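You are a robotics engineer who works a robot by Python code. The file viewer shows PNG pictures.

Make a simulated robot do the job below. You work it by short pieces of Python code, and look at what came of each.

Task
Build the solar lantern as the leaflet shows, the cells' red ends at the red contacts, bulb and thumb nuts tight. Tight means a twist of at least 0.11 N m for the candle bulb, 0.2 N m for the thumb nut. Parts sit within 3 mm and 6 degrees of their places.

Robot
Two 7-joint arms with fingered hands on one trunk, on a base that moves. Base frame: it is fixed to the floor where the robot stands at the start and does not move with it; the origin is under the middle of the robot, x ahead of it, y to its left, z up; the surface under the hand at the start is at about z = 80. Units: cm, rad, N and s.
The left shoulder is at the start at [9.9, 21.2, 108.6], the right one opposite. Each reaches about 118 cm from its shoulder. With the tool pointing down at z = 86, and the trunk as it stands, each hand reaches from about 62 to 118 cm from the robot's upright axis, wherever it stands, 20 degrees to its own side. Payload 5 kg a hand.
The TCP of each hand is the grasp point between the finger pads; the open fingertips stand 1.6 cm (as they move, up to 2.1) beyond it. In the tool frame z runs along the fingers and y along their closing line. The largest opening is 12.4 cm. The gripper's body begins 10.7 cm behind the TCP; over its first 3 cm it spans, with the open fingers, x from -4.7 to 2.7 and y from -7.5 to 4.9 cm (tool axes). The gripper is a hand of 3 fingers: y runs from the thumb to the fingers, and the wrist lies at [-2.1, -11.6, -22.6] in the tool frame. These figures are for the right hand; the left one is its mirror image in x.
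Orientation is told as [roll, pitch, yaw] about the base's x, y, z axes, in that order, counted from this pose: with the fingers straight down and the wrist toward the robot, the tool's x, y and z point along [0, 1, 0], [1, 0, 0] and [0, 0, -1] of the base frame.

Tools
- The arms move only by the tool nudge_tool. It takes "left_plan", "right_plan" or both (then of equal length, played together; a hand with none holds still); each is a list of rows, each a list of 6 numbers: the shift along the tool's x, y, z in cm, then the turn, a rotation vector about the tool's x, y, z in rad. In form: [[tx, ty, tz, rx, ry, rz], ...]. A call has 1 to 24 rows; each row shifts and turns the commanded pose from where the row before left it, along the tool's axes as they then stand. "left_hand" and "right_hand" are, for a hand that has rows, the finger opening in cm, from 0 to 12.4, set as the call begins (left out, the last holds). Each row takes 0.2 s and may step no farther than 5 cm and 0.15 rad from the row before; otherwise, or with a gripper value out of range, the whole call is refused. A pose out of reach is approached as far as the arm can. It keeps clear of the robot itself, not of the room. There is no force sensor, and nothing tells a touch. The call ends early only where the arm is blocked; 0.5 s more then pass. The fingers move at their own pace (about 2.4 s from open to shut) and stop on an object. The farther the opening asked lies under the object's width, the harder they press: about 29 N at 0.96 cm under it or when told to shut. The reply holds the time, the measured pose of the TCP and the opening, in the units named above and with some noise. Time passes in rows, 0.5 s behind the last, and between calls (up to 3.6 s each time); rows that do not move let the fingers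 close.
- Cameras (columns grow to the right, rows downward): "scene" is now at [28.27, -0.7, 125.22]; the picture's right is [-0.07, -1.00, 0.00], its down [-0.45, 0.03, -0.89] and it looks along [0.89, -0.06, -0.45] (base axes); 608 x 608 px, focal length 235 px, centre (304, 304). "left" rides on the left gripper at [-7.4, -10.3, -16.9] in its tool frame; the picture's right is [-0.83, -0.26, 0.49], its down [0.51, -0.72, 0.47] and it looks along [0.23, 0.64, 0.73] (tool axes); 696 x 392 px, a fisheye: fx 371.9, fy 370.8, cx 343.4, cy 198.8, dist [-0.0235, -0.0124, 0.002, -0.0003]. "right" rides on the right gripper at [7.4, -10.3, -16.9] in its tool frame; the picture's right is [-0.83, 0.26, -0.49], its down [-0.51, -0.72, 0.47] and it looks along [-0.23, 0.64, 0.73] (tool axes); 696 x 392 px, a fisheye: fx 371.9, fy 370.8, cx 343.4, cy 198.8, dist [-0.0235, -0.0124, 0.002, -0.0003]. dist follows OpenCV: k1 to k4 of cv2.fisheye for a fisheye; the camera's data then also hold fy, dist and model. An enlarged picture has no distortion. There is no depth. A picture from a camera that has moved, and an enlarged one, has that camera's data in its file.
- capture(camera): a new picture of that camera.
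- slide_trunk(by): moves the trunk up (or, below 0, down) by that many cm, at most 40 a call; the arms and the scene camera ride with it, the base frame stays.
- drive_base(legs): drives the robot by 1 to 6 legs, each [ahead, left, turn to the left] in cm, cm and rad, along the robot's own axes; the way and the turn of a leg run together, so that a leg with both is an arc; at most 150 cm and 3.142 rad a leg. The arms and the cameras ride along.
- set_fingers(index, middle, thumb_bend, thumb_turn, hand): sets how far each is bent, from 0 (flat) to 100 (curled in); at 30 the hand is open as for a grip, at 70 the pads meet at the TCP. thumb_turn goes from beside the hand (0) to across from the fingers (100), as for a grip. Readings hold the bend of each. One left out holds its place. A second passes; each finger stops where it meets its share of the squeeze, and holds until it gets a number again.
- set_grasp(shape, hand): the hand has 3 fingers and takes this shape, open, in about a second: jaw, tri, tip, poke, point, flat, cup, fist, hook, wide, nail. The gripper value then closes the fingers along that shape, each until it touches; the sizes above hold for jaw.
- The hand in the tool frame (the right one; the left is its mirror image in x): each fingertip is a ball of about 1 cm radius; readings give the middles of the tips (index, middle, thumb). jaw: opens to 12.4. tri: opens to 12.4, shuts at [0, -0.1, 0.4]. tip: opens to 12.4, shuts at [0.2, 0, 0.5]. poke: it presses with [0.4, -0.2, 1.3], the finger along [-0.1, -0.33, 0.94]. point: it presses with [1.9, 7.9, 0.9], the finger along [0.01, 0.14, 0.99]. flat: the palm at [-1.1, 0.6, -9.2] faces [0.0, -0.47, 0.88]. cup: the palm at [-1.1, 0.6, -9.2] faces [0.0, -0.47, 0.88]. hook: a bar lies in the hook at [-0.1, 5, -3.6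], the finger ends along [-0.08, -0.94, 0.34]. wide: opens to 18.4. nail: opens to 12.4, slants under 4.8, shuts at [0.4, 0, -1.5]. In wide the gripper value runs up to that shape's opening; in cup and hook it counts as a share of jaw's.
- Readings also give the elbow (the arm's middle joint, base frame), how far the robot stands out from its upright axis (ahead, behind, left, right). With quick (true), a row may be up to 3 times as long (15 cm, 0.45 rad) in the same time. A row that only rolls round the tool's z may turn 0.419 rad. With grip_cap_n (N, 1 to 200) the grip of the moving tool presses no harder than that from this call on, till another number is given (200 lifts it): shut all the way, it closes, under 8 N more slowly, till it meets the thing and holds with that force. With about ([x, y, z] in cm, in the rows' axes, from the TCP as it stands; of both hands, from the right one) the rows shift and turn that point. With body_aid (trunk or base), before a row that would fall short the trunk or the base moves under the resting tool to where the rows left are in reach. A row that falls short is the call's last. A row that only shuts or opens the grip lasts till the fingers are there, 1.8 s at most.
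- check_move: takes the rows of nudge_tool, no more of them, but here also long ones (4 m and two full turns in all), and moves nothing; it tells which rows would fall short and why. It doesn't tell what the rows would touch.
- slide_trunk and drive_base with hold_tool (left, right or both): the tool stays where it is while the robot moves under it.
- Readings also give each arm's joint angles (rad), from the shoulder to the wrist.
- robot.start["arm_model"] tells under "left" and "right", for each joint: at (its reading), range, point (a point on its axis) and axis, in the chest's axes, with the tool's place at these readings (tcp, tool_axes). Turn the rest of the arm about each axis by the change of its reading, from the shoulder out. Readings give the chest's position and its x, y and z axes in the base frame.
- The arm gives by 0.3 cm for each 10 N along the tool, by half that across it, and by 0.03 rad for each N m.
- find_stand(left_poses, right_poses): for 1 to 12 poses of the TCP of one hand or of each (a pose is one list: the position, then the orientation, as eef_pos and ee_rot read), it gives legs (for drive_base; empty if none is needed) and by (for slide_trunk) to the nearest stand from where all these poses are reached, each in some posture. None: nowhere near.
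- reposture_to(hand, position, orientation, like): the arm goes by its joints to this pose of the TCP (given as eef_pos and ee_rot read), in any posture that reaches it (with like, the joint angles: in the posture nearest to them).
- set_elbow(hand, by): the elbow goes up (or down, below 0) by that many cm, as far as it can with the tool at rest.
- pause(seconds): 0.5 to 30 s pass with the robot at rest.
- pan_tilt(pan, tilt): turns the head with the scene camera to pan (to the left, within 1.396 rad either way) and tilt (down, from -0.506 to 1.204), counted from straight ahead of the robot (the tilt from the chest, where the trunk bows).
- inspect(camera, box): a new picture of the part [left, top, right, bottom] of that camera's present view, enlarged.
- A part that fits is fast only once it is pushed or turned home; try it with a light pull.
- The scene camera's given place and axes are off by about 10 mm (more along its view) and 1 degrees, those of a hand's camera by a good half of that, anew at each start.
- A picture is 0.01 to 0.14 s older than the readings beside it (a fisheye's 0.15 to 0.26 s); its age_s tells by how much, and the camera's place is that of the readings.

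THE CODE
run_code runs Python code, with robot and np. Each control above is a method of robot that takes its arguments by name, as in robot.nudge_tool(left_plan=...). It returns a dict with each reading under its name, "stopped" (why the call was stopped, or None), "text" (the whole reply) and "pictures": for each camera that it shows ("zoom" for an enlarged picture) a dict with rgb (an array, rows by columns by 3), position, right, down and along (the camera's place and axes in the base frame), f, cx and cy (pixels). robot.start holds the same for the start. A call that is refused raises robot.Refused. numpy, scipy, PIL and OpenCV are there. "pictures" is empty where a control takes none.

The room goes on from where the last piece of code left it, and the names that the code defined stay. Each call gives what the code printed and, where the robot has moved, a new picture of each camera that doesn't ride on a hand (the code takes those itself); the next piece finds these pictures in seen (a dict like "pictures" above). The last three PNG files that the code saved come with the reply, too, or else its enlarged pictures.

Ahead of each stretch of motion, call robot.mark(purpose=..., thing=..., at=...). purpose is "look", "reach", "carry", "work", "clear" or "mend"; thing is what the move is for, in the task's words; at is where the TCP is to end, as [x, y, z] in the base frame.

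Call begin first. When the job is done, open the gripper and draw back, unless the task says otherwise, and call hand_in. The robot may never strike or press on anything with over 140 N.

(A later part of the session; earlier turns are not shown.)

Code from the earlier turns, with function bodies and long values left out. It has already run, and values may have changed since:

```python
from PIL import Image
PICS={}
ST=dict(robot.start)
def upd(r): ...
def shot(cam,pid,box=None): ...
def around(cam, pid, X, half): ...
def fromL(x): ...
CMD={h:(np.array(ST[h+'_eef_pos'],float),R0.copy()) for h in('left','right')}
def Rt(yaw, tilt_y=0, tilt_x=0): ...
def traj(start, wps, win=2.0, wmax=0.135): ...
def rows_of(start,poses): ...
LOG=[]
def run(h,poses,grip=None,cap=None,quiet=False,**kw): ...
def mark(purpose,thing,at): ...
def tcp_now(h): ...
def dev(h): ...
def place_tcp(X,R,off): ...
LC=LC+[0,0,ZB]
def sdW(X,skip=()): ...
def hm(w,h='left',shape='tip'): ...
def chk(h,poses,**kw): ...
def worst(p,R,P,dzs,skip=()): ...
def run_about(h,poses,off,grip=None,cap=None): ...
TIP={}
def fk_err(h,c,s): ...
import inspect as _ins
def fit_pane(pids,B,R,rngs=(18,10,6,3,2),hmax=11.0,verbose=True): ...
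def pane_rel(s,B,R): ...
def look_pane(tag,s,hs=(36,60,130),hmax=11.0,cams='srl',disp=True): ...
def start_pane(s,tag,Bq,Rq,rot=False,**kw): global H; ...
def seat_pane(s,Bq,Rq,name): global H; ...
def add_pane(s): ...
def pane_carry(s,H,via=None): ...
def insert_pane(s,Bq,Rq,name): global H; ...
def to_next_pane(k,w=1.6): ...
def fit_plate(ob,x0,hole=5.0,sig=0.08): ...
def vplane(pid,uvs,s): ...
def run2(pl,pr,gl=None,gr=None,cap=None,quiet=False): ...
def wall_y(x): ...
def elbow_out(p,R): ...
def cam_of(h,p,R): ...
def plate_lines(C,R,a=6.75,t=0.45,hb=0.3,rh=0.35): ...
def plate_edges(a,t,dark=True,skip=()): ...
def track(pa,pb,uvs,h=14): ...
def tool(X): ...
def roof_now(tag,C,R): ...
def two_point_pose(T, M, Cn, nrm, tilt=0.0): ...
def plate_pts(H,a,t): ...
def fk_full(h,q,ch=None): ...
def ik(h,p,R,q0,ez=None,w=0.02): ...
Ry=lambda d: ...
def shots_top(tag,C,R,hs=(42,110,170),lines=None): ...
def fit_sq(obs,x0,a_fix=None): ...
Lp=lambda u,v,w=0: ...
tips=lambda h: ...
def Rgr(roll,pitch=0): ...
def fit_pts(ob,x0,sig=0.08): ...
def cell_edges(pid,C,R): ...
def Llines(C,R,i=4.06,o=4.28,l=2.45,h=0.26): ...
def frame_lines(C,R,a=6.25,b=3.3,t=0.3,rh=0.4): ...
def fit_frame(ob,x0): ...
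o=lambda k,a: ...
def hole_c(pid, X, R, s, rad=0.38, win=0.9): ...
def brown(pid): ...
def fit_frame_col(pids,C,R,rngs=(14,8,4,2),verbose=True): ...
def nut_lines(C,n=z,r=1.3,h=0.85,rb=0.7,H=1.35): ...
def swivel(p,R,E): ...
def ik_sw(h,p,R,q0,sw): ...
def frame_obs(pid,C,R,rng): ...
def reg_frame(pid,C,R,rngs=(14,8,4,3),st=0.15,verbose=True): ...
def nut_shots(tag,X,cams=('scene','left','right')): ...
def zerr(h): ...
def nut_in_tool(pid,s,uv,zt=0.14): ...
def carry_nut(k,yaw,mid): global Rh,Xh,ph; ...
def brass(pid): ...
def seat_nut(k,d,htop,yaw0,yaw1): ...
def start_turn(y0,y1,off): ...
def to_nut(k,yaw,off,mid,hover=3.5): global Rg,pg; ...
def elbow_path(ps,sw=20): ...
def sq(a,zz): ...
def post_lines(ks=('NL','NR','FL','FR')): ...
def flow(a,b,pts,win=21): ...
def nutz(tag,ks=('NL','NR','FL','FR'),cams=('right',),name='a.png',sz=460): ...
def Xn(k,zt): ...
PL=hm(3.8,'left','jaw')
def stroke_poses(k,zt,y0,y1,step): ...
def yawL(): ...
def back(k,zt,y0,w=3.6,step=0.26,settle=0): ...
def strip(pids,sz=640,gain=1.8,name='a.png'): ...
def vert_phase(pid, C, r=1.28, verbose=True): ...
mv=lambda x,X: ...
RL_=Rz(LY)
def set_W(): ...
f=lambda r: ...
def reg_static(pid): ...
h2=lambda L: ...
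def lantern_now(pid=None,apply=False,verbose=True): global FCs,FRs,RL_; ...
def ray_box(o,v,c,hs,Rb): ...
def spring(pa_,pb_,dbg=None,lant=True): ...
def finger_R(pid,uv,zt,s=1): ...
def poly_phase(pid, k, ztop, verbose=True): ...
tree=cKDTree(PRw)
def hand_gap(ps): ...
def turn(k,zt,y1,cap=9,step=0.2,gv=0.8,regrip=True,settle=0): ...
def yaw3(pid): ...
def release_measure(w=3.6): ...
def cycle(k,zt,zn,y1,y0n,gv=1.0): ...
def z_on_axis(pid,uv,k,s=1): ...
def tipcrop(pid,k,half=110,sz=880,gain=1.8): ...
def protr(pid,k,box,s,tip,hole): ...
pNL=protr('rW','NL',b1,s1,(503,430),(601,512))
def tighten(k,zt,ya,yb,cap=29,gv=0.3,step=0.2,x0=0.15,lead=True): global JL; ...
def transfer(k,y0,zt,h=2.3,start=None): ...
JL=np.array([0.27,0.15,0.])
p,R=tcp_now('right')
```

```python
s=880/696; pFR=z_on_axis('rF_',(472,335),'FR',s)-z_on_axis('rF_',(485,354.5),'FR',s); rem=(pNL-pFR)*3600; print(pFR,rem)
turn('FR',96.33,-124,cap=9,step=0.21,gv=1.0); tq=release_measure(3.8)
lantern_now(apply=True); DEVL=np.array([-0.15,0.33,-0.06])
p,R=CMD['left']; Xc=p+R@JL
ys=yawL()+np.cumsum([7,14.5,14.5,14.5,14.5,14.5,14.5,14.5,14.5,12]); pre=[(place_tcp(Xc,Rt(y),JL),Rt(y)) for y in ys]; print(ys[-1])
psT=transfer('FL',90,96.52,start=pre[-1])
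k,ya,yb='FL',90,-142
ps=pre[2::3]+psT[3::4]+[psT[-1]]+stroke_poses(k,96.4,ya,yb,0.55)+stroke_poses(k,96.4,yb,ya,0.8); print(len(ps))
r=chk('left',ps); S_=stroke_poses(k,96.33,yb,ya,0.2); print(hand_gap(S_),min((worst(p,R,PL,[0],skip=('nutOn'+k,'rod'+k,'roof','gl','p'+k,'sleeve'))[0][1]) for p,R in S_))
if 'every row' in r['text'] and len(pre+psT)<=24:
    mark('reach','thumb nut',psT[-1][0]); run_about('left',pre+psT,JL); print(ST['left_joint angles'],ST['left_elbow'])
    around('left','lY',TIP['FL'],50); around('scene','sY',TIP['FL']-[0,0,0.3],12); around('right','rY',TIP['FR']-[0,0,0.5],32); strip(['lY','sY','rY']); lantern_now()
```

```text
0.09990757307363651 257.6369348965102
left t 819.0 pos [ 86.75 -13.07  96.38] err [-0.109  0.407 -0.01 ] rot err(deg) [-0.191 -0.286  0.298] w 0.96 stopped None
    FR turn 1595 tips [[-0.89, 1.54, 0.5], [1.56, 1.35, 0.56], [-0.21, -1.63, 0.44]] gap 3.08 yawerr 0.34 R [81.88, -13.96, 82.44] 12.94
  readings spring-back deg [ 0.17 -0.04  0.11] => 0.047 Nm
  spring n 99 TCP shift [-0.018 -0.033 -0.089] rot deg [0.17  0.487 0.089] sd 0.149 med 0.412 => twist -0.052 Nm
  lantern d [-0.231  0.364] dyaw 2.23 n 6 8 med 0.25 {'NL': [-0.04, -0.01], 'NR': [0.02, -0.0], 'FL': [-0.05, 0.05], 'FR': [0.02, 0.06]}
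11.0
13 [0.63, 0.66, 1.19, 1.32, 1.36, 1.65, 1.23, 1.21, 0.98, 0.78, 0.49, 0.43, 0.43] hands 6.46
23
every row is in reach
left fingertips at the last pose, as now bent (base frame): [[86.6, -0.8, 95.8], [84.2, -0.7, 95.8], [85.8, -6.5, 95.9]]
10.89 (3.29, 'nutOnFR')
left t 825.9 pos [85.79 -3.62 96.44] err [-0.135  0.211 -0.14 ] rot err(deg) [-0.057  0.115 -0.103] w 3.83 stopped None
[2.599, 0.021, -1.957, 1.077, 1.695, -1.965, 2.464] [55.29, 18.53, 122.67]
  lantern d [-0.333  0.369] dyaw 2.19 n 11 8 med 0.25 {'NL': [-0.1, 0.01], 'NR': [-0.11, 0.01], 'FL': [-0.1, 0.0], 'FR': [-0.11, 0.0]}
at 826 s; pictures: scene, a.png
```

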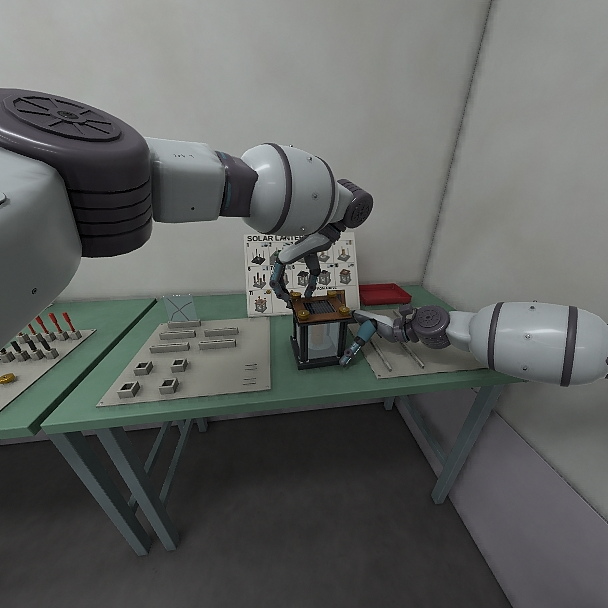

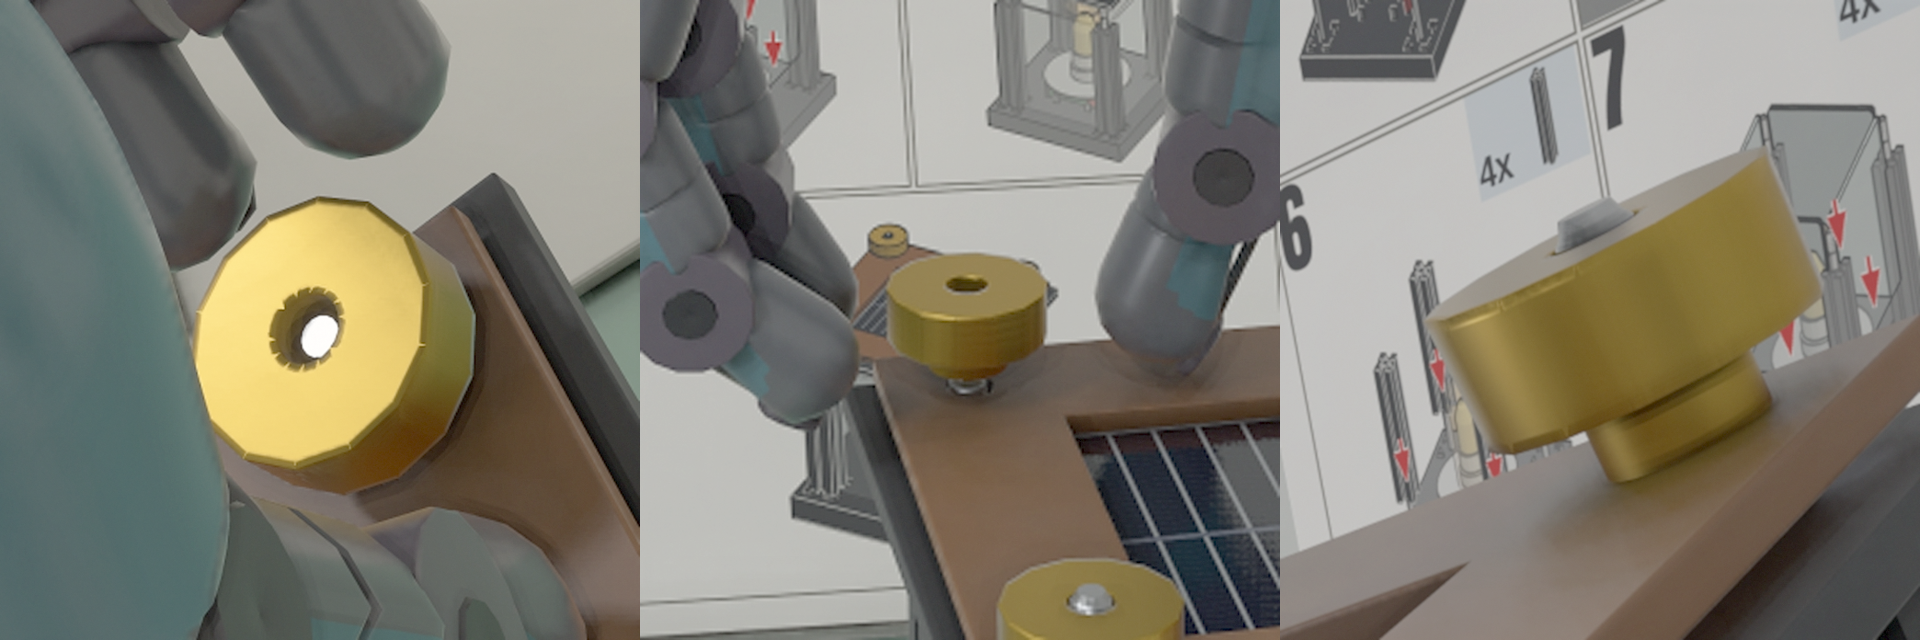

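```python
c=nut_in_tool('lY',640/696,(307,328),-0.08); print(c)
lantern_now(apply=True,verbose=False); print(Xn('FL',96.5),CMD['left'][0]+CMD['left'][1]@JL)
DEVL=np.array([-0.19,0.33,-0.06])
r=chk('left',stroke_poses('FL',96.4,90,-152,0.4)+stroke_poses('FL',96.4,-152,98,0.5))
S_=stroke_poses('FL',96.33,-152,98,0.2); print(min((worst(p,R,PL,[0],skip=('nutOn','rod','roof','gl','p','sleeve'))[0][1]) for p,R in S_))
ok='every row' in r['text']
for zt,zn in((96.50,96.50),(96.50,96.48),(96.48,96.42)):
    if not ok: break
    ok=cycle('FL',zt,zn,-152,98)
around('left','lY',TIP['FL'],50); around('scene','sY',TIP['FL']-[0,0,0.3],12); around('right','rY',TIP['FL']-[0,0,0.9],40); strip(['lY','sY','rY']); lantern_now(); print(ST['chest position'],ST['right_fingertips'])
```

```text
[ 0.23  0.05 -0.08]
[85.555 -3.679 96.56 ] [85.655 -3.681 96.58 ]
every row is in reach
left fingertips at the last pose, as now bent (base frame): [[86.2, -0.6, 95.8], [83.8, -1.0, 95.8], [86.2, -6.5, 96.0]]
(4.47, 'leaflet')
left t 832.2 pos [85.46 -3.03 96.43] err [-0.14  0.34 -0.13] rot err(deg) [-0.196 -0.364 -0.006] w 1.66 stopped None
    FL turn 311 tips [[-0.9, 1.68, 0.51], [1.62, 1.6, 0.5], [-0.06, -1.95, 0.36]] gap 3.59 yawerr -0.08 R [81.95, -13.95, 82.37] 12.7
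left t 837.5 pos [85.81 -3.52 96.35] err [-0.073  0.27  -0.21 ] rot err(deg) [ 0.193 -0.552 -0.082] w 3.56 stopped None
    shift [-0.07, 0.17] Rw 12.95
left t 843.2 pos [85.59 -2.84 96.37] err [-0.01  0.53 -0.19] rot err(deg) [-0.218 -0.442  0.337] w 1.89 stopped None
    FL turn 561 tips [[-0.94, 1.76, 0.54], [1.6, 1.75, 0.37], [0.04, -1.81, 0.35]] gap 3.56 yawerr 0.22 R [81.87, -13.95, 82.37] 12.79
left t 848.6 pos [85.68 -3.53 96.51] err [-0.203  0.26  -0.03 ] rot err(deg) [ 0.024 -0.17   0.262] w 3.79 stopped None
    shift [-0.04, 0.22] Rw 12.91
left t 854.3 pos [85.61 -2.88 96.42] err [ 0.01  0.49 -0.12] rot err(deg) [-0.633 -0.275  0.51 ] w 1.71 stopped None
    FL turn 811 tips [[-0.87, 1.73, 0.56], [1.55, 1.69, 0.52], [-0.04, -1.84, 0.33]] gap 3.55 yawerr 0.57 R [81.92, -13.88, 82.49] 12.88
left t 859.8 pos [85.67 -3.56 96.4 ] err [-0.213  0.23  -0.08 ] rot err(deg) [ 0.155 -0.267  0.606] w 3.78 stopped None
    shift [-0.02, 0.22] Rw 12.89
  lantern d [-0.275  0.53 ] dyaw 2.99 n 11 8 med 0.25 {'NL': [0.0, 0.08], 'NR': [0.14, 0.1], 'FL': [-0.02, 0.22], 'FR': [0.12, 0.24]}
[8.72, 0.02, 108.08] [[0.63, 7.2, 0.31], [-1.49, 7.54, 0.34], [0.11, -7.59, 0.03]]
at 860 s; pictures: scene, a.png
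```

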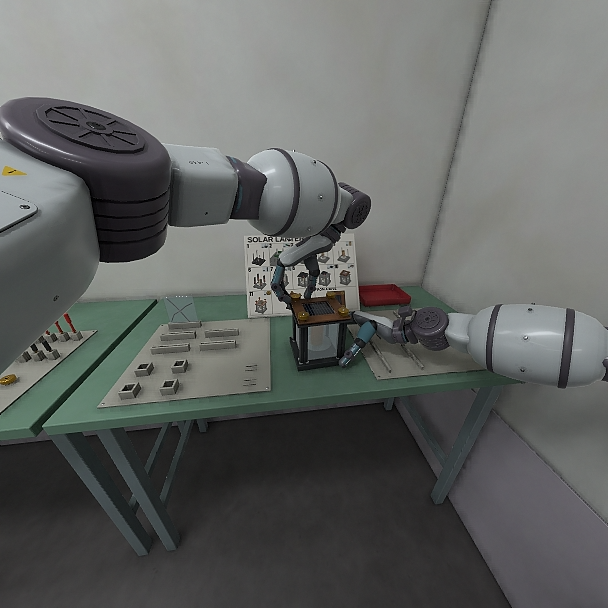

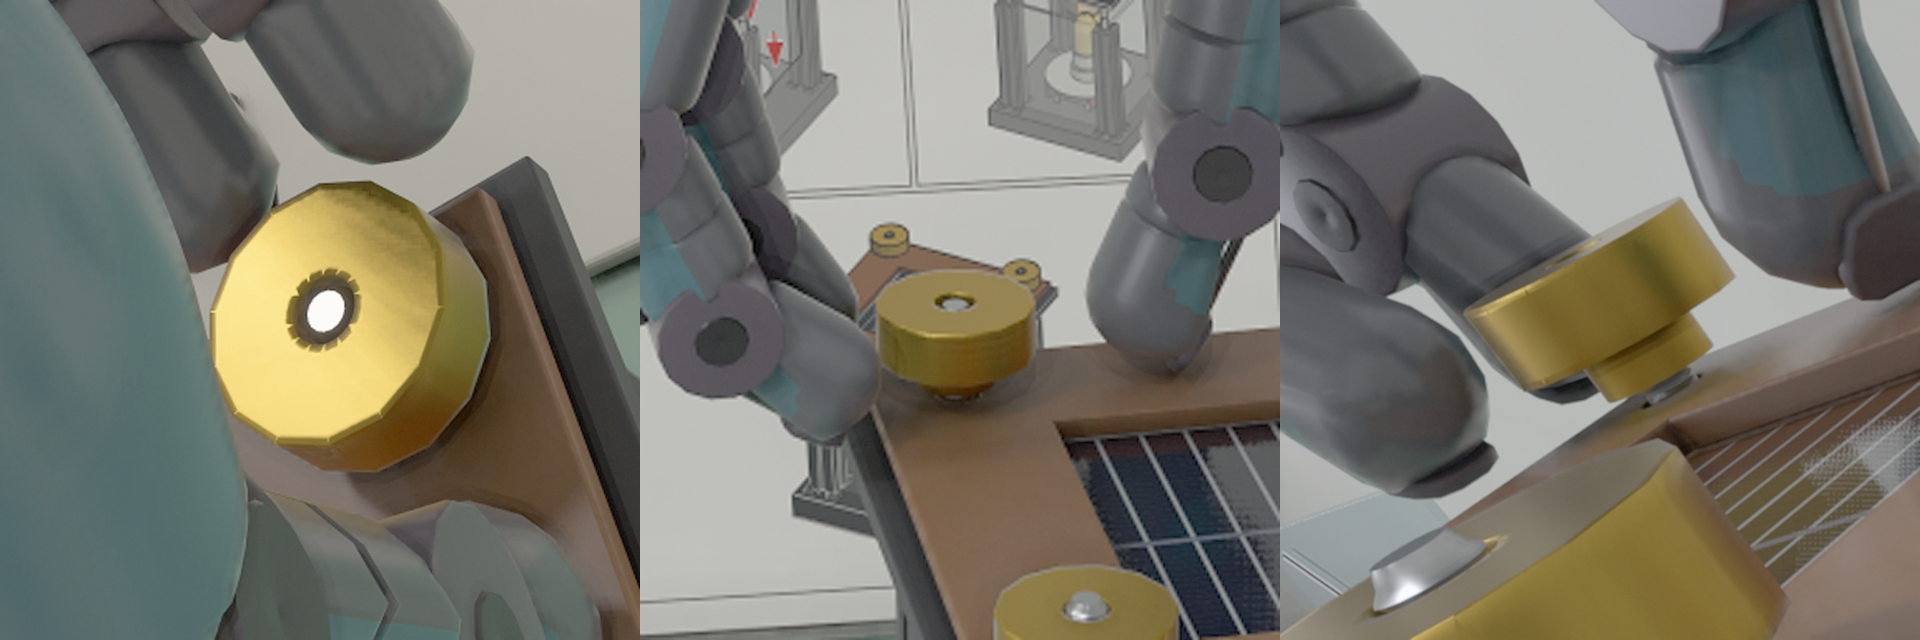

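```python
Xold=Xn('FL',96.42); lantern_now(apply=True,verbose=False); DEVL=np.r_[(TIP['FL']-Xold)[:2],-0.06]; print(DEVL); ok=True
for zt,zn in((96.42,96.37),(96.37,96.35)):
    ok=cycle('FL',zt,zn,-152,98)
    if not ok: break
around('right','rF_',TIP['FL'],20); around('right','rY',TIP['FL']-[0,0,0.9],34); strip(['rF_','rY'],sz=880); lantern_now(); print(ST['chest position'])
```

```text
[-0.209  0.551 -0.06 ]
left t 865.7 pos [85.45 -2.81 96.45] err [-0.15  0.56 -0.03] rot err(deg) [-0.323 -0.368  0.337] w 1.34 stopped None
    FL turn 1061 tips [[-0.91, 1.37, 0.49], [1.44, 1.61, 0.46], [-0.23, -1.85, 0.28]] gap 3.34 yawerr 0.32 R [81.89, -13.94, 82.45] 12.79
left t 870.9 pos [85.89 -3.54 96.14] err [ 0.007  0.25  -0.29 ] rot err(deg) [-0.226 -0.438  0.492] w 3.65 stopped None
    shift [0.14, 0.01] Rw 12.89
left t 876.6 pos [85.61 -2.96 96.33] err [ 0.01  0.41 -0.1 ] rot err(deg) [-0.559 -0.17   0.511] w 1.06 stopped None
    FL turn 1311 tips [[-0.78, 1.2, 0.53], [1.59, 1.53, 0.54], [-0.12, -1.81, 0.39]] gap 3.18 yawerr 0.47 R [81.81, -14.02, 82.3] 12.85
left t 882.1 pos [85.76 -3.58 96.34] err [-0.123  0.21  -0.07 ] rot err(deg) [-0.088 -0.187  0.893] w 3.78 stopped None
    shift [0.16, 0.04] Rw 12.51
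  lantern d [-0.186  0.628] dyaw 2.23 n 11 8 med 0.2 {'NL': [0.14, 0.17], 'NR': [0.01, 0.15], 'FL': [0.16, 0.04], 'FR': [0.03, 0.02]}
[8.94, -0.06, 107.27]
at 882 s; pictures: scene, a.png
```

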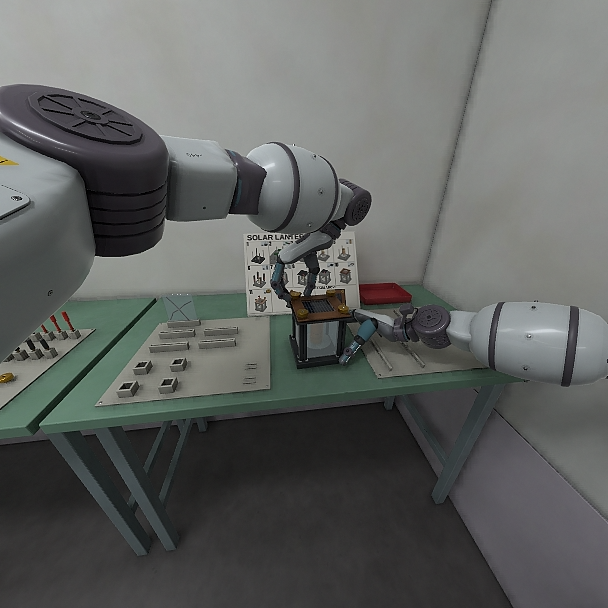

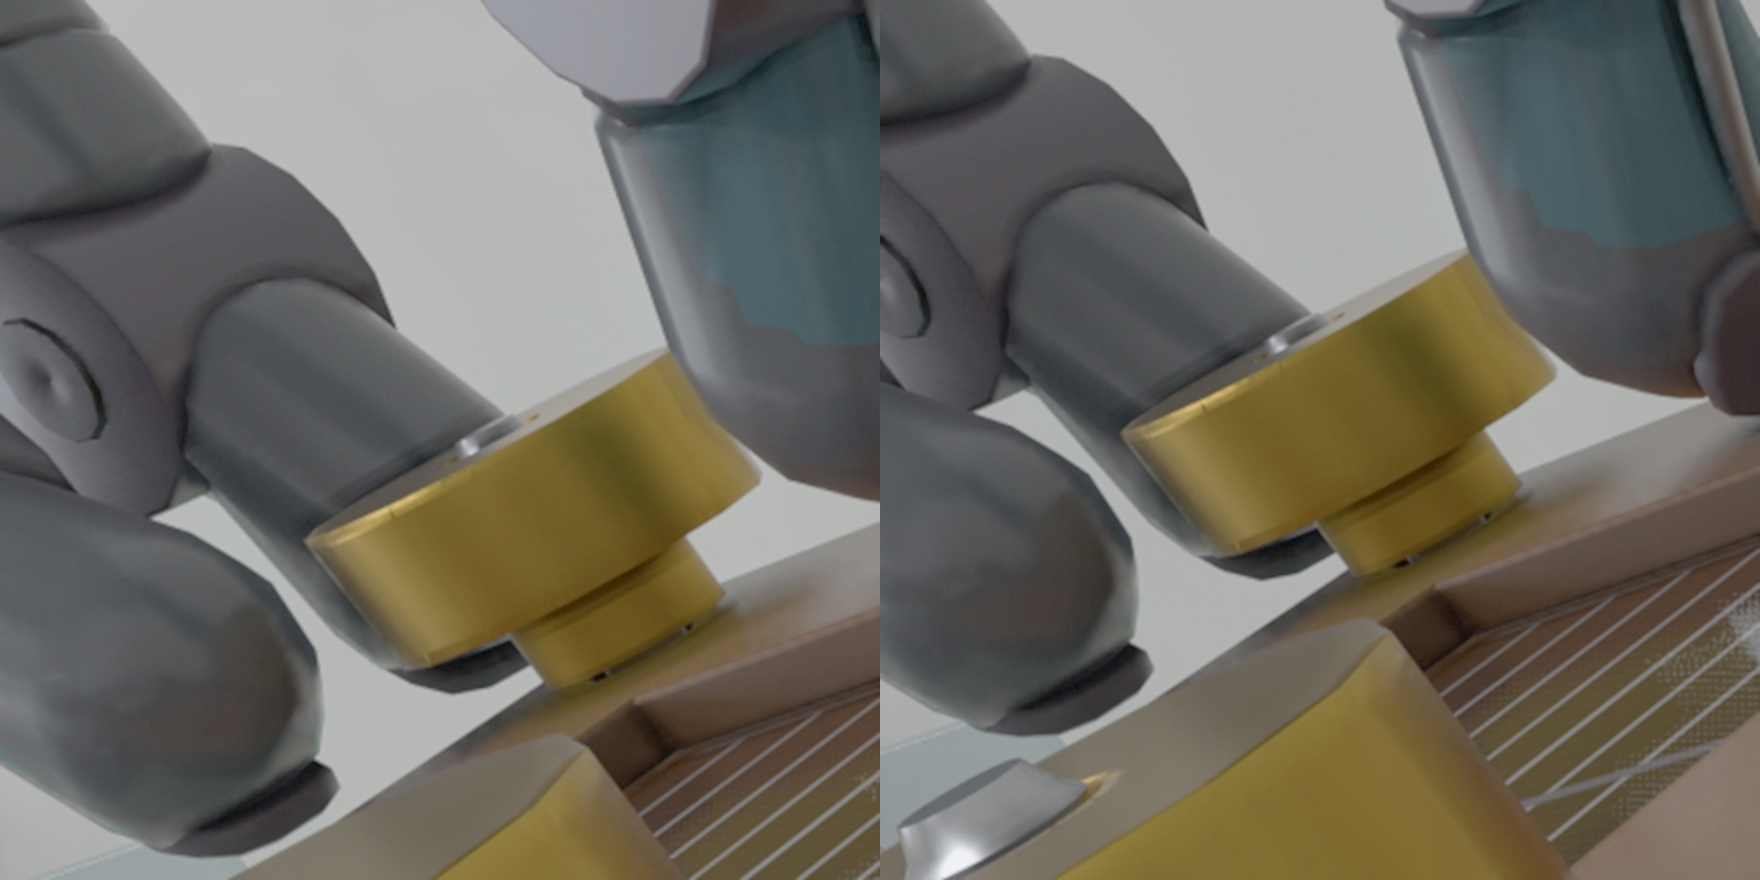

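```python
Xold=Xn('FL',96.35); lantern_now(apply=True,verbose=False); DEVL=np.r_[(TIP['FL']-Xold)[:2],-0.06]; print(DEVL)
TL=-55; PT_=hm(3.6,'left','tip'); PTall=np.vstack(list(PT_.values()))
TIPC=np.array([-0.1,-0.08,0.42]); hz=np.array([np.cos(np.radians(55)),0,-np.sin(np.radians(55))])   # horizontal, toward the hand's body
JP2=TIPC+0.15*hz
def pin(k,yaw,zc=95.87,dz=0): R=Rt(yaw,TL); return (np.array([TIP[k][0],TIP[k][1],zc+dz])-DEVP-R@JP2,R)
DEVP=np.array([-0.1,0.3,-0.12])
print(Rt(0,TL)@hz)
for k in('FL','NR','FR','NL'):
    print(k,[(y,)+worst(pin(k,y)[0]+DEVP,pin(k,y)[1],PT_,[0],skip=('nutOn'+k,'rod'+k))[0] for y in(20,0,-30,-60,-90)])
    print('   hands',[round(float(tree.query(pin(k,y)[0]+PTall@pin(k,y)[1].T)[0].min()),1) for y in(20,0,-30,-60,-90)],'leaflet',[round(float(sdW(pin(k,y)[0]+PTall@pin(k,y)[1].T)['leaflet'].min()),1) for y in(20,0,-30,-60,-90,-110)])
    p0,R0_=CMD['left']; lead=[(p0+[0,0,4],Rt(20)),(p0+[0,0,4],Rt(-30,-20)),pin(k,-30,dz=3),pin(k,-30)]
    for ys in(range(-20,61,10),range(-40,-131,-10)):
        r=robot.check_move(left_plan=rows_of(CMD['left'],lead+[pin(k,y) for y in ys])); print('   ',list(ys)[0],r['text'][:150].replace('\n',' | '))
```

```text
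[-0.045  0.592 -0.06 ]
[ 0.  1. -0.]
FL [(20, 'ttip', (0.03, 'roof')), (0, 'ttip', (0.03, 'roof')), (-30, 'ttip', (0.03, 'roof')), (-60, 'wrist', (-0.0, 'leaflet')), (-90, 'wrist', (-2.14, 'leaflet'))]
   hands [13.1, 12.8, 12.0, 11.5, 11.1] leaflet [12.8, 11.2, 4.9, -0.1, -2.1, -2.2]
    -20 every row is in reach | left fingertips at the last pose, as now bent (base frame): [[87.5, -1.0, 96.4], [86.3, -0.2, 94.4], [84.2, -5.6, 95.8]]
    -40 left hand would fall short: row 10, 11, 12, 13, 14 (row 10: the arm is stretched; short by 0.2 cm and 0.192 rad; no clear posture reaches the last pos
NR [(20, 'itip', (0.34, 'roof')), (0, 'itip', (0.34, 'roof')), (-30, 'ttip', (0.13, 'roof')), (-60, 'ttip', (0.03, 'roof')), (-90, 'wrist', (-0.15, 'leaflet'))]
   hands [7.2, 7.3, 6.7, 6.2, 5.5] leaflet [22.1, 20.5, 14.2, 7.7, -0.2, -2.2]
    -20 every row is in reach | left fingertips at the last pose, as now bent (base frame): [[79.1, -12.4, 96.4], [77.9, -11.6, 94.3], [75.8, -16.9, 95.8]]
    -40 left hand would fall short: row 12, 13, 14 (row 12: joint 6 at its end (1 is at the shoulder); short by 0.1 cm and 0.192 rad; no clear posture reaches
FR [(20, 'ttip', (0.03, 'roof')), (0, 'ttip', (0.03, 'roof')), (-30, 'ttip', (0.03, 'roof')), (-60, 'wrist', (-2.17, 'leaflet')), (-90, 'wrist', (-2.15, 'leaflet'))]
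   hands [6.4, 7.1, 6.5, 5.7, 5.5] leaflet [12.2, 10.5, 4.2, -2.2, -2.2, -2.2]
    -20 every row is in reach | left fingertips at the last pose, as now bent (base frame): [[89.0, -10.9, 96.4], [87.8, -10.1, 94.4], [85.7, -15.4, 95.8]]
    -40 left hand would fall short: row 9, 10, 11, 12, 13, 14 (row 9: the arm is stretched; short by 0.2 cm and 0.175 rad; no clear posture reaches the last p
NL [(20, 'itip', (0.34, 'roof')), (0, 'itip', (0.34, 'roof')), (-30, 'ttip', (0.13, 'roof')), (-60, 'ttip', (0.26, 'roof')), (-90, 'itip', (0.34, 'roof'))]
   hands [14.6, 14.9, 14.1, 13.4, 12.1] leaflet [22.8, 21.2, 14.9, 8.5, 0.5, -1.8]
    -20 every row is in reach | left fingertips at the last pose, as now bent (base frame): [[77.6, -2.5, 96.4], [76.4, -1.7, 94.3], [74.3, -7.1, 95.8]]
    -40 left hand would fall short: row 12, 13, 14 (row 12: joint 5, 6 at its end (1 is at the shoulder); short by 0.1 cm and 0.07 rad; no clear posture reach
at 882 s; pictures: scene, 2517_zoom.png
```

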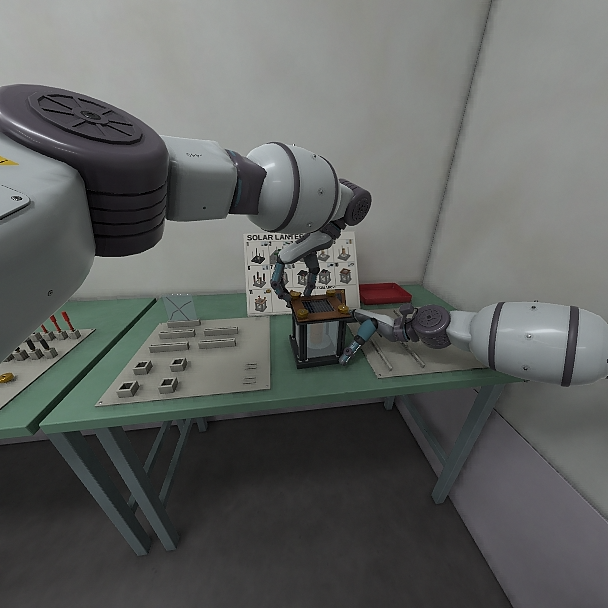

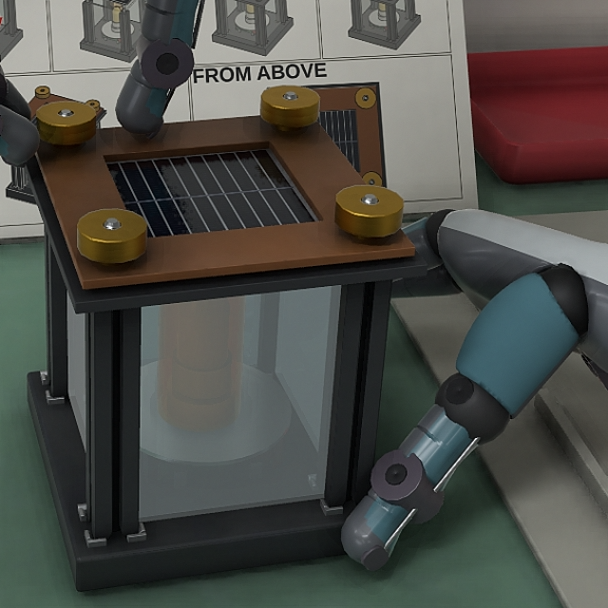

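```python
ok=turn('FL',96.35,-152,cap=9,step=0.21,gv=1.0); print(ok)
print(lantern_now())
around('right','rF1',np.array([*TIP['FL'][:2],95.7]),30)
around('scene','sF1',np.array([*TIP['FL'][:2],95.7]),30)
strip(['rF1','sF1'])
```

```text
left t 887.9 pos [85.42 -3.01 96.37] err [-0.18  0.36 -0.04] rot err(deg) [-0.531 -0.222  0.797] w 1.24 stopped None
    FL turn 1561 tips [[-0.93, 1.36, 0.45], [1.59, 1.43, 0.56], [-0.07, -1.79, 0.36]] gap 3.18 yawerr 0.92 R [81.85, -13.97, 82.32] 12.48
True
  lantern d [-0.201  0.629] dyaw 2.08 n 11 6 med 0.14 {'NL': [-0.0, 0.01], 'NR': [-0.03, 0.01], 'FL': [-0.0, -0.01], 'FR': [-0.03, -0.01]}
{'NL': [-0.0, 0.01], 'NR': [-0.03, 0.01], 'FL': [-0.0, -0.01], 'FR': [-0.03, -0.01]}
at 888 s; pictures: scene, a.png
```

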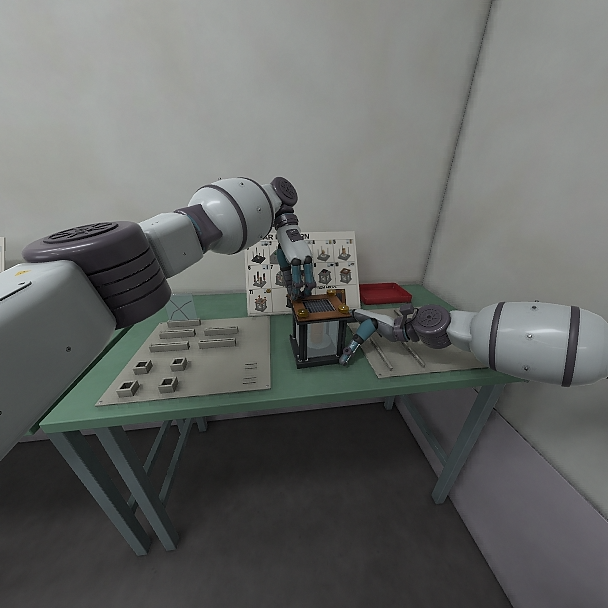

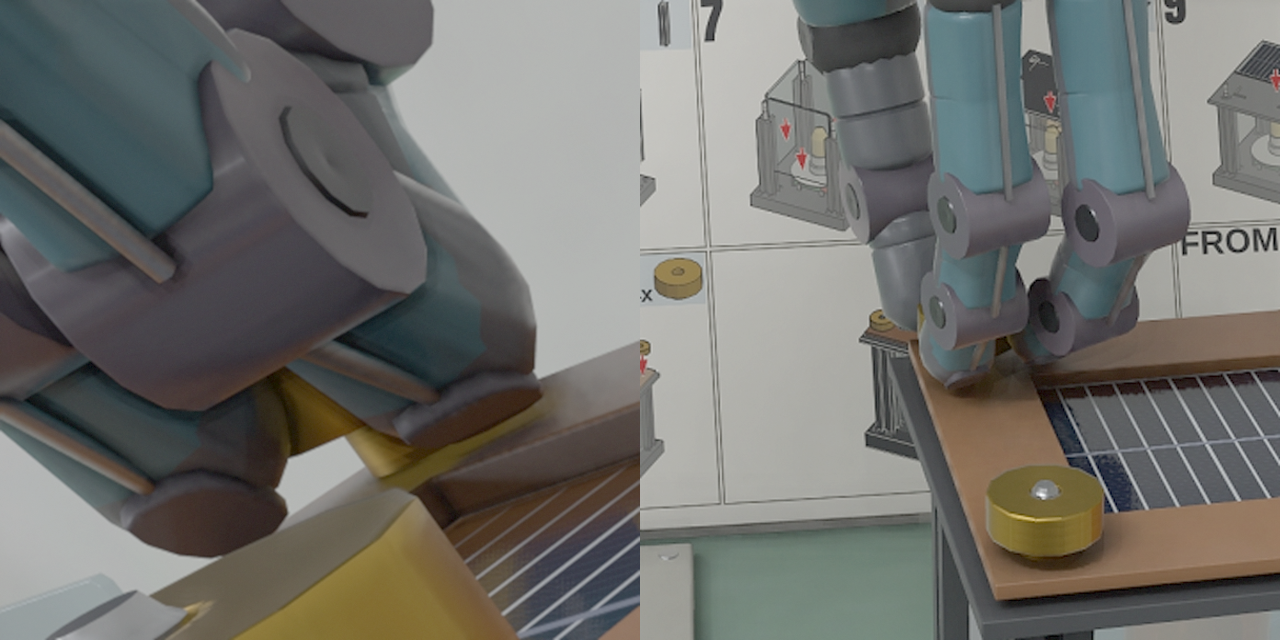

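```python
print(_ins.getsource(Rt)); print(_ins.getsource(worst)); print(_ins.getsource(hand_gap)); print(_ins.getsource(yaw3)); print(TL,TIPC)
p0,R0=CMD['left']
hov=pin('FL',55,dz=3.5)
print(hov)
mid1=(p0+np.array([0,0,2.5]),Rt(-140))
mid2=(p0+np.array([0,0,3.8]),Rt(-40,-15))
ps=[CMD['left']]*2+traj(CMD['left'],[(mid1[0],mid1[1],1.0),(mid2[0],mid2[1],2.0),(hov[0],hov[1],2.0)],wmax=0.14)
print(len(ps))
chk('left',ps[:24])
for i,(p,R) in enumerate(ps):
    if i%3==0: print(i,p.round(1),worst(p,R,PTall,[0],skip=()) if i>3 else '')
```

```text
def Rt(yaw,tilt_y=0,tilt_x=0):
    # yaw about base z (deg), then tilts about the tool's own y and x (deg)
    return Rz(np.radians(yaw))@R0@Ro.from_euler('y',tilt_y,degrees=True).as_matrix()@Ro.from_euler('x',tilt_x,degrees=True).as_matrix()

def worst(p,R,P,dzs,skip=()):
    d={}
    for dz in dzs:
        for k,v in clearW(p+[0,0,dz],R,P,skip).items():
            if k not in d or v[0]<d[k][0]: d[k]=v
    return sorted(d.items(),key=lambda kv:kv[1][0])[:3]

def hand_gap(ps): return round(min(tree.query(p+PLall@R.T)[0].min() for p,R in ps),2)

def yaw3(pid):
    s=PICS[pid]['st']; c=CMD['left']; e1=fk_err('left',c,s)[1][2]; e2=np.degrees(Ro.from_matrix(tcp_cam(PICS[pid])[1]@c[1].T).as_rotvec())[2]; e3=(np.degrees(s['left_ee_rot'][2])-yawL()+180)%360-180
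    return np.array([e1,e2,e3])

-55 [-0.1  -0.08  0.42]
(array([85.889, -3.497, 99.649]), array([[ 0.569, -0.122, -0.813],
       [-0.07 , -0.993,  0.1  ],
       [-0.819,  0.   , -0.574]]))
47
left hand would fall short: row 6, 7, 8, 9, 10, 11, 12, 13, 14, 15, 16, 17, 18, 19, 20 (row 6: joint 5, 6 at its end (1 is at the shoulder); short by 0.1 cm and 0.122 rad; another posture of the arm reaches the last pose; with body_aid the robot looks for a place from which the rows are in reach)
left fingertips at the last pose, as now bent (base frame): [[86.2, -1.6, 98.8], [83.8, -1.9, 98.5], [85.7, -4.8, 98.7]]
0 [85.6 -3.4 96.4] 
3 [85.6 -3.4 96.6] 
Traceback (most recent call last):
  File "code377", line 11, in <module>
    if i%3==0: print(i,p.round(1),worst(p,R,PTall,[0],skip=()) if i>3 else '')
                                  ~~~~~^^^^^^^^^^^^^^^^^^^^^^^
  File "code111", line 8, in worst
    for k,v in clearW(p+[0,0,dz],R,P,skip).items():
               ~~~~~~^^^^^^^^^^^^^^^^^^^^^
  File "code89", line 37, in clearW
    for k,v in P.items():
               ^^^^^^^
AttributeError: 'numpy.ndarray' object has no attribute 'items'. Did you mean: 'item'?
at 888 s; pictures: scene
```

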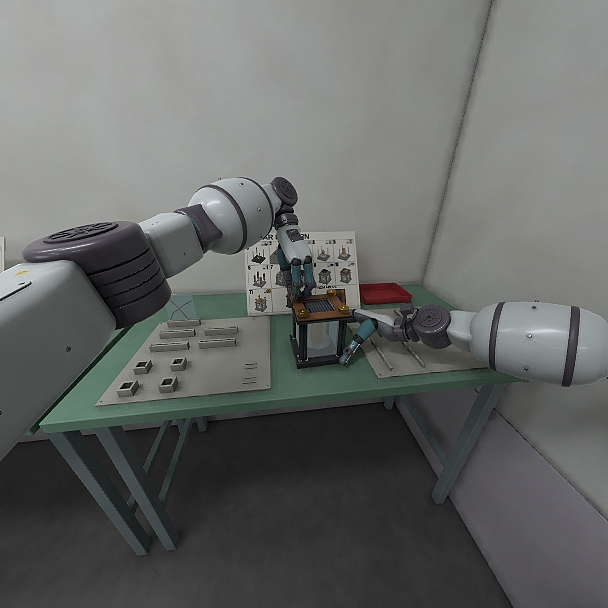

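```python
R0=np.array([[0,1,0],[1,0,0],[0,0,-1.]])
print(yawL(), np.abs(Rt(-152)-CMD['left'][1]).max())
pa=CMD['left'][0]
hov=pin('FL',55,dz=3.5); print(hov)
ps=[CMD['left']]*2+traj(CMD['left'],[(pa+np.array([0,0,2.5]),Rt(-140),1.0),(pa+np.array([0,0,3.8]),Rt(-40,-15),2.0),(hov[0],hov[1],2.0)],wmax=0.14)
print(len(ps))
robot.check_move(left_plan=rows_of(CMD['left'],ps[::2]+[ps[-1]]))['text']
print(robot.check_move(left_plan=rows_of(CMD['left'],ps[::2]+[ps[-1]]))['text'])
print(type(PT_),list(PT_.keys()) if hasattr(PT_,'keys') else '')
for i,(p,R) in enumerate(ps):
    if i%3==0 and i>3: print(i,p.round(1),[(k,round(v[0],1),v[1]) for k,v in worst(p,R,PL,[0])])
for y in [55,30,0,-20,-30]:
    p,R=pin('FL',y); print(y,[(k,round(v[0],2),v[1]) for k,v in worst(p,R,PT_,[0])])
```

```text
-152.0 0.0
(array([85.489, -3.177, 99.649]), array([[-0.47 ,  0.574,  0.671],
       [ 0.329,  0.819, -0.47 ],
       [-0.819,  0.   , -0.574]]))
32
every row is in reach
left fingertips at the last pose, as now bent (base frame): [[86.8, -2.2, 100.0], [85.7, -1.5, 97.9], [84.7, -4.5, 99.4]]
<class 'dict'> ['itip', 'idist', 'iprox', 'ttip', 'tdist', 'tbase', 'mid', 'palm', 'cam', 'wrist']
6 [85.6 -3.4 99.1] [('ttip', 1.4, 'nutOnFL'), ('tdist', 1.5, 'nutOnFL'), ('itip', 1.8, 'nutOnFL')]
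9 [85.6 -3.4 99.4] [('ttip', 1.5, 'nutOnFL'), ('tdist', 1.6, 'nutOnFL'), ('itip', 2.3, 'nutOnFL')]
12 [85.6 -3.4 99.7] [('ttip', 1.8, 'nutOnFL'), ('tdist', 1.9, 'nutOnFL'), ('mid', 2.4, 'nutOnFL')]
15 [ 85.6  -3.4 100. ] [('ttip', 2.1, 'nutOnFL'), ('tdist', 2.3, 'nutOnFL'), ('mid', 2.5, 'nutOnFL')]
18 [ 85.6  -3.4 100.2] [('ttip', 2.3, 'nutOnFL'), ('tdist', 2.5, 'nutOnFL'), ('mid', 2.5, 'nutOnFL')]
21 [ 85.6  -3.3 100. ] [('ttip', 2.0, 'nutOnFL'), ('tdist', 2.1, 'nutOnFL'), ('mid', 2.4, 'nutOnFL')]
24 [85.5 -3.3 99.9] [('ttip', 1.9, 'nutOnFL'), ('tdist', 2.1, 'nutOnFL'), ('mid', 2.1, 'nutOnFL')]
27 [85.5 -3.2 99.8] [('mid', 1.7, 'nutOnFL'), ('ttip', 2.0, 'nutOnFL'), ('tdist', 2.1, 'nutOnFL')]
30 [85.5 -3.2 99.7] [('mid', 1.2, 'nutOnFL'), ('ttip', 2.2, 'nutOnFL'), ('tdist', 2.3, 'nutOnFL')]
55 [('ttip', 0.15, 'roof'), ('tdist', 0.24, 'roof'), ('itip', 0.48, 'nutOnFL')]
30 [('ttip', 0.15, 'roof'), ('tdist', 0.24, 'roof'), ('itip', 0.61, 'nutOnFL')]
0 [('ttip', 0.15, 'roof'), ('tdist', 0.24, 'roof'), ('itip', 0.77, 'nutOnFL')]
-20 [('ttip', 0.15, 'roof'), ('tdist', 0.24, 'roof'), ('itip', 0.61, 'roof')]
-30 [('ttip', 0.15, 'roof'), ('tdist', 0.24, 'roof'), ('itip', 0.51, 'roof')]
at 888 s; pictures: scene
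```

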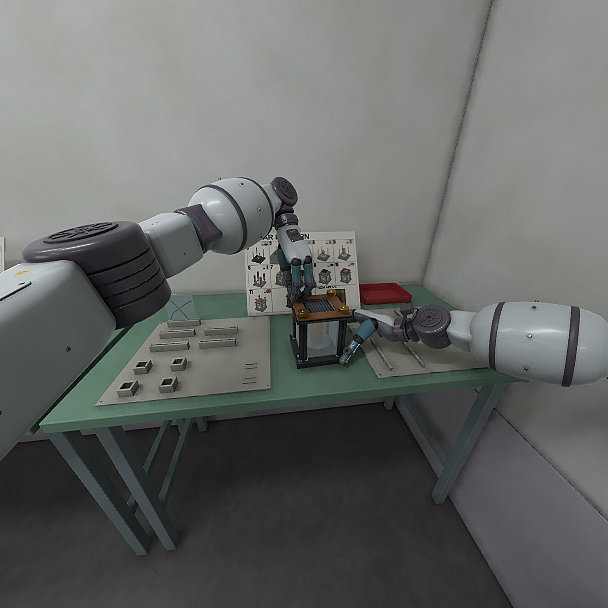

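```python
hov=pin('FL',55,dz=4.5)
ps=[CMD['left']]*2+traj(CMD['left'],[(pa+np.array([0,0,2.2]),Rt(-140),1.0),(pa+np.array([0,0,4.2]),Rt(-40,-15),2.0),(hov[0],hov[1],2.0)],wmax=0.147)
print(len(ps))
mark('reach','thumb nut',hov[0])
r=run('left',ps,grip=3.8)
r=upd(robot.set_grasp(shape='tip',hand='left')); print(r['text'])
dev('left')
around('right','rF2',np.array([*TIP['FL'][:2],95.7]),30)
around('scene','sF2',np.array([*TIP['FL'][:2],97]),45)
strip(['rF2','sF2'])
shot('left','lF2'); Image.fromarray(PICS['lF2']['rgb']).save('b.png')
```

```text
31
left t 896.3 pos [ 85.37  -2.85 100.4 ] err [-0.119  0.327 -0.249] rot err(deg) [ 0.107 -0.148  0.978] w 3.94 stopped None
time_s: 897.2
left_eef_pos: [85.36, -2.89, 100.38]
left_ee_rot: [-0.961, 0.0, 0.977]
left_width: 11.73
left_shape: tip
left_bend: [31.0, 90.0, 30.0, 98.0]
left_fingertips: [[-0.02, 7.06, 0.31], [1.3, -0.39, -5.14], [0.03, -7.06, 0.22]]
left_joint angles: [2.395, 0.518, -1.639, 1.967, 0.616, -1.571, 2.787]
left_elbow: [53.18, 41.52, 112.99]
right_eef_pos: [81.84, -13.88, 82.43]
right_ee_rot: [0.96, -0.083, 0.156]
right_width: 12.63
right_shape: wide
right_bend: [32.0, 29.0, 24.0, 97.0]
right_fingertips: [[0.84, 7.08, 0.29], [-1.5, 7.38, 0.24], [0.08, -7.41, 0.23]]
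right_joint angles: [-0.958, 2.11, 1.342, 1.731, 2.424, -0.281, 0.103]
right_elbow: [37.95, -60.52, 103.76]
trunk travel left (down, up): [-24.9, 31.5]
robot x, y, heading: [-0.17, -0.19, -0.003]
stands out: [92.3, 30.0, 49.1, 69.1]
chest position: [8.85, 0.02, 107.18]
chest axes: [[0.7936, 0.0001, -0.6085], [0.0, 1.0, 0.0001], [0.6085, -0.0001, 0.7936]]
head pan, tilt: [-0.066, 0.468]
  dev left [ 85.31   -3.11  100.496] off [-0.179  0.066 -0.153] [ 0.051 -0.107  0.951]
at 899 s; pictures: scene, a.png, b.png
```

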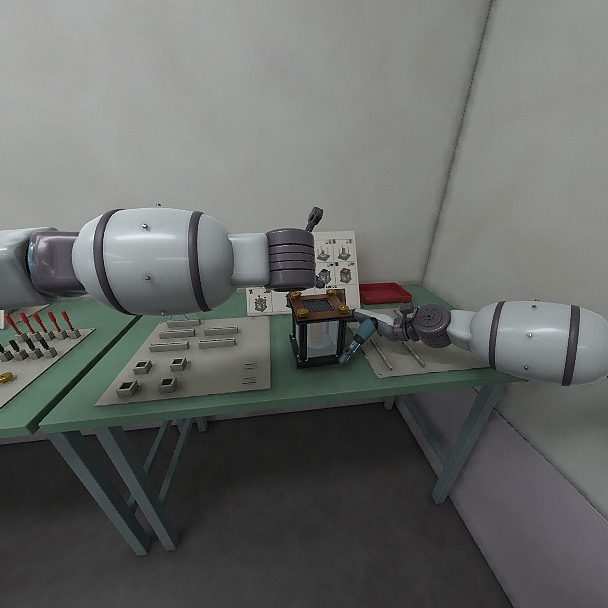

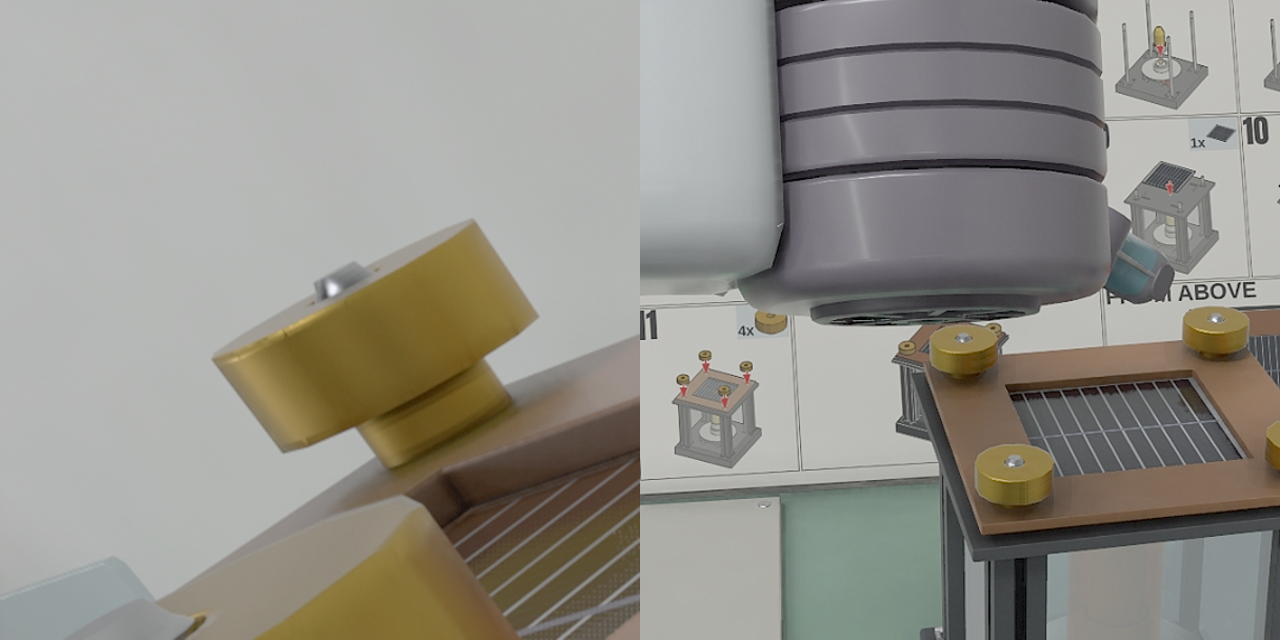

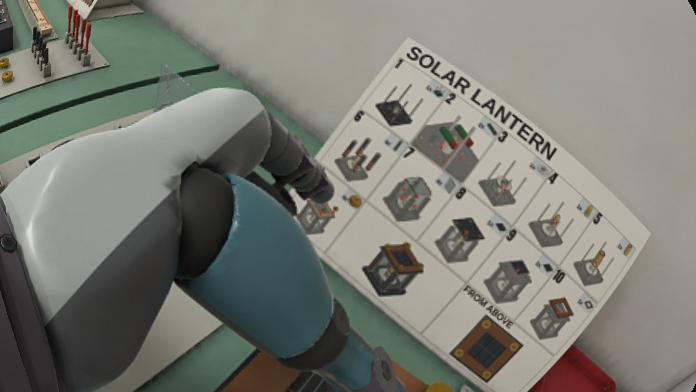

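```python
print([j['range'] for j in robot.start['arm_model']['left']['joints']] if 'joints' in robot.start['arm_model']['left'] else robot.start['arm_model']['left'])
tg=pin('FL',50,dz=1.3)
ps=traj(CMD['left'],[(tg[0],tg[1],0.5)]); print(len(ps))
mark('reach','thumb nut',tg[0]); r=run('left',ps,grip=3.9)
print(ST['left_fingertips'],ST['left_joint angles']); print(fk_err('left',CMD['left'],ST))
around('right','rF3',np.array([*TIP['FL'][:2],96.5]),45)
around('left','lF3',np.array([*TIP['FL'][:2],96.2]),70)
around('scene','sF3',np.array([*TIP['FL'][:2],96.5]),25)
strip(['rF3','lF3','sF3'],sz=600)
```

```text
{'at': [1.72369, 0.98349, -0.39636, 2.33752, 1.25105, -2.0101, 0.94143], 'range': [[-1.15192, 2.96706], [-0.40143, 2.56563], [-2.56563, 2.56563], [0.03491, 2.51327], [-2.86234, 2.86234], [-2.00713, 2.00713], [-3.00197, 3.00197]], 'point': [[2.0, 12.79, 0.0], [2.0, 21.17, 0.0], [9.86, 33.12, 1.21], [28.84, 60.23, 7.49], [27.13, 51.51, 19.05], [19.55, 29.54, 38.06], [24.81, 29.54, 36.47]], 'axis': [[0.0, -1.0, 0.0], [-0.1523, 0.0, 0.9883], [-0.5477, -0.8324, -0.0844], [0.8177, -0.5112, -0.2647], [0.2524, 0.7316, -0.6333], [-0.2341, -0.5889, -0.7736], [-0.9571, -0.0002, 0.2898]], 'slides': [False, False, False, False, False, False, False], 'tcp': [42.2, 27.41, 26.69], 'tool_axes': [[-0.0003, 1.0, -0.0003], [0.8074, 0.0004, 0.59], [0.59, 0.0, -0.8074]]}
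9
left t 901.1 pos [85.36 -3.05 97.32] err [-0.148  0.114 -0.129] rot err(deg) [ 0.122 -0.032  0.821] w 3.92 stopped None
[[-0.05, 2.81, 0.45], [1.29, -0.43, -5.72], [-0.03, -3.11, 0.29]] [2.293, 0.562, -1.597, 1.986, 0.532, -1.485, 2.714]
(array([-0.154,  0.118, -0.063]), array([ 0.029, -0.137,  0.738]))
at 901 s; pictures: scene, a.png
```

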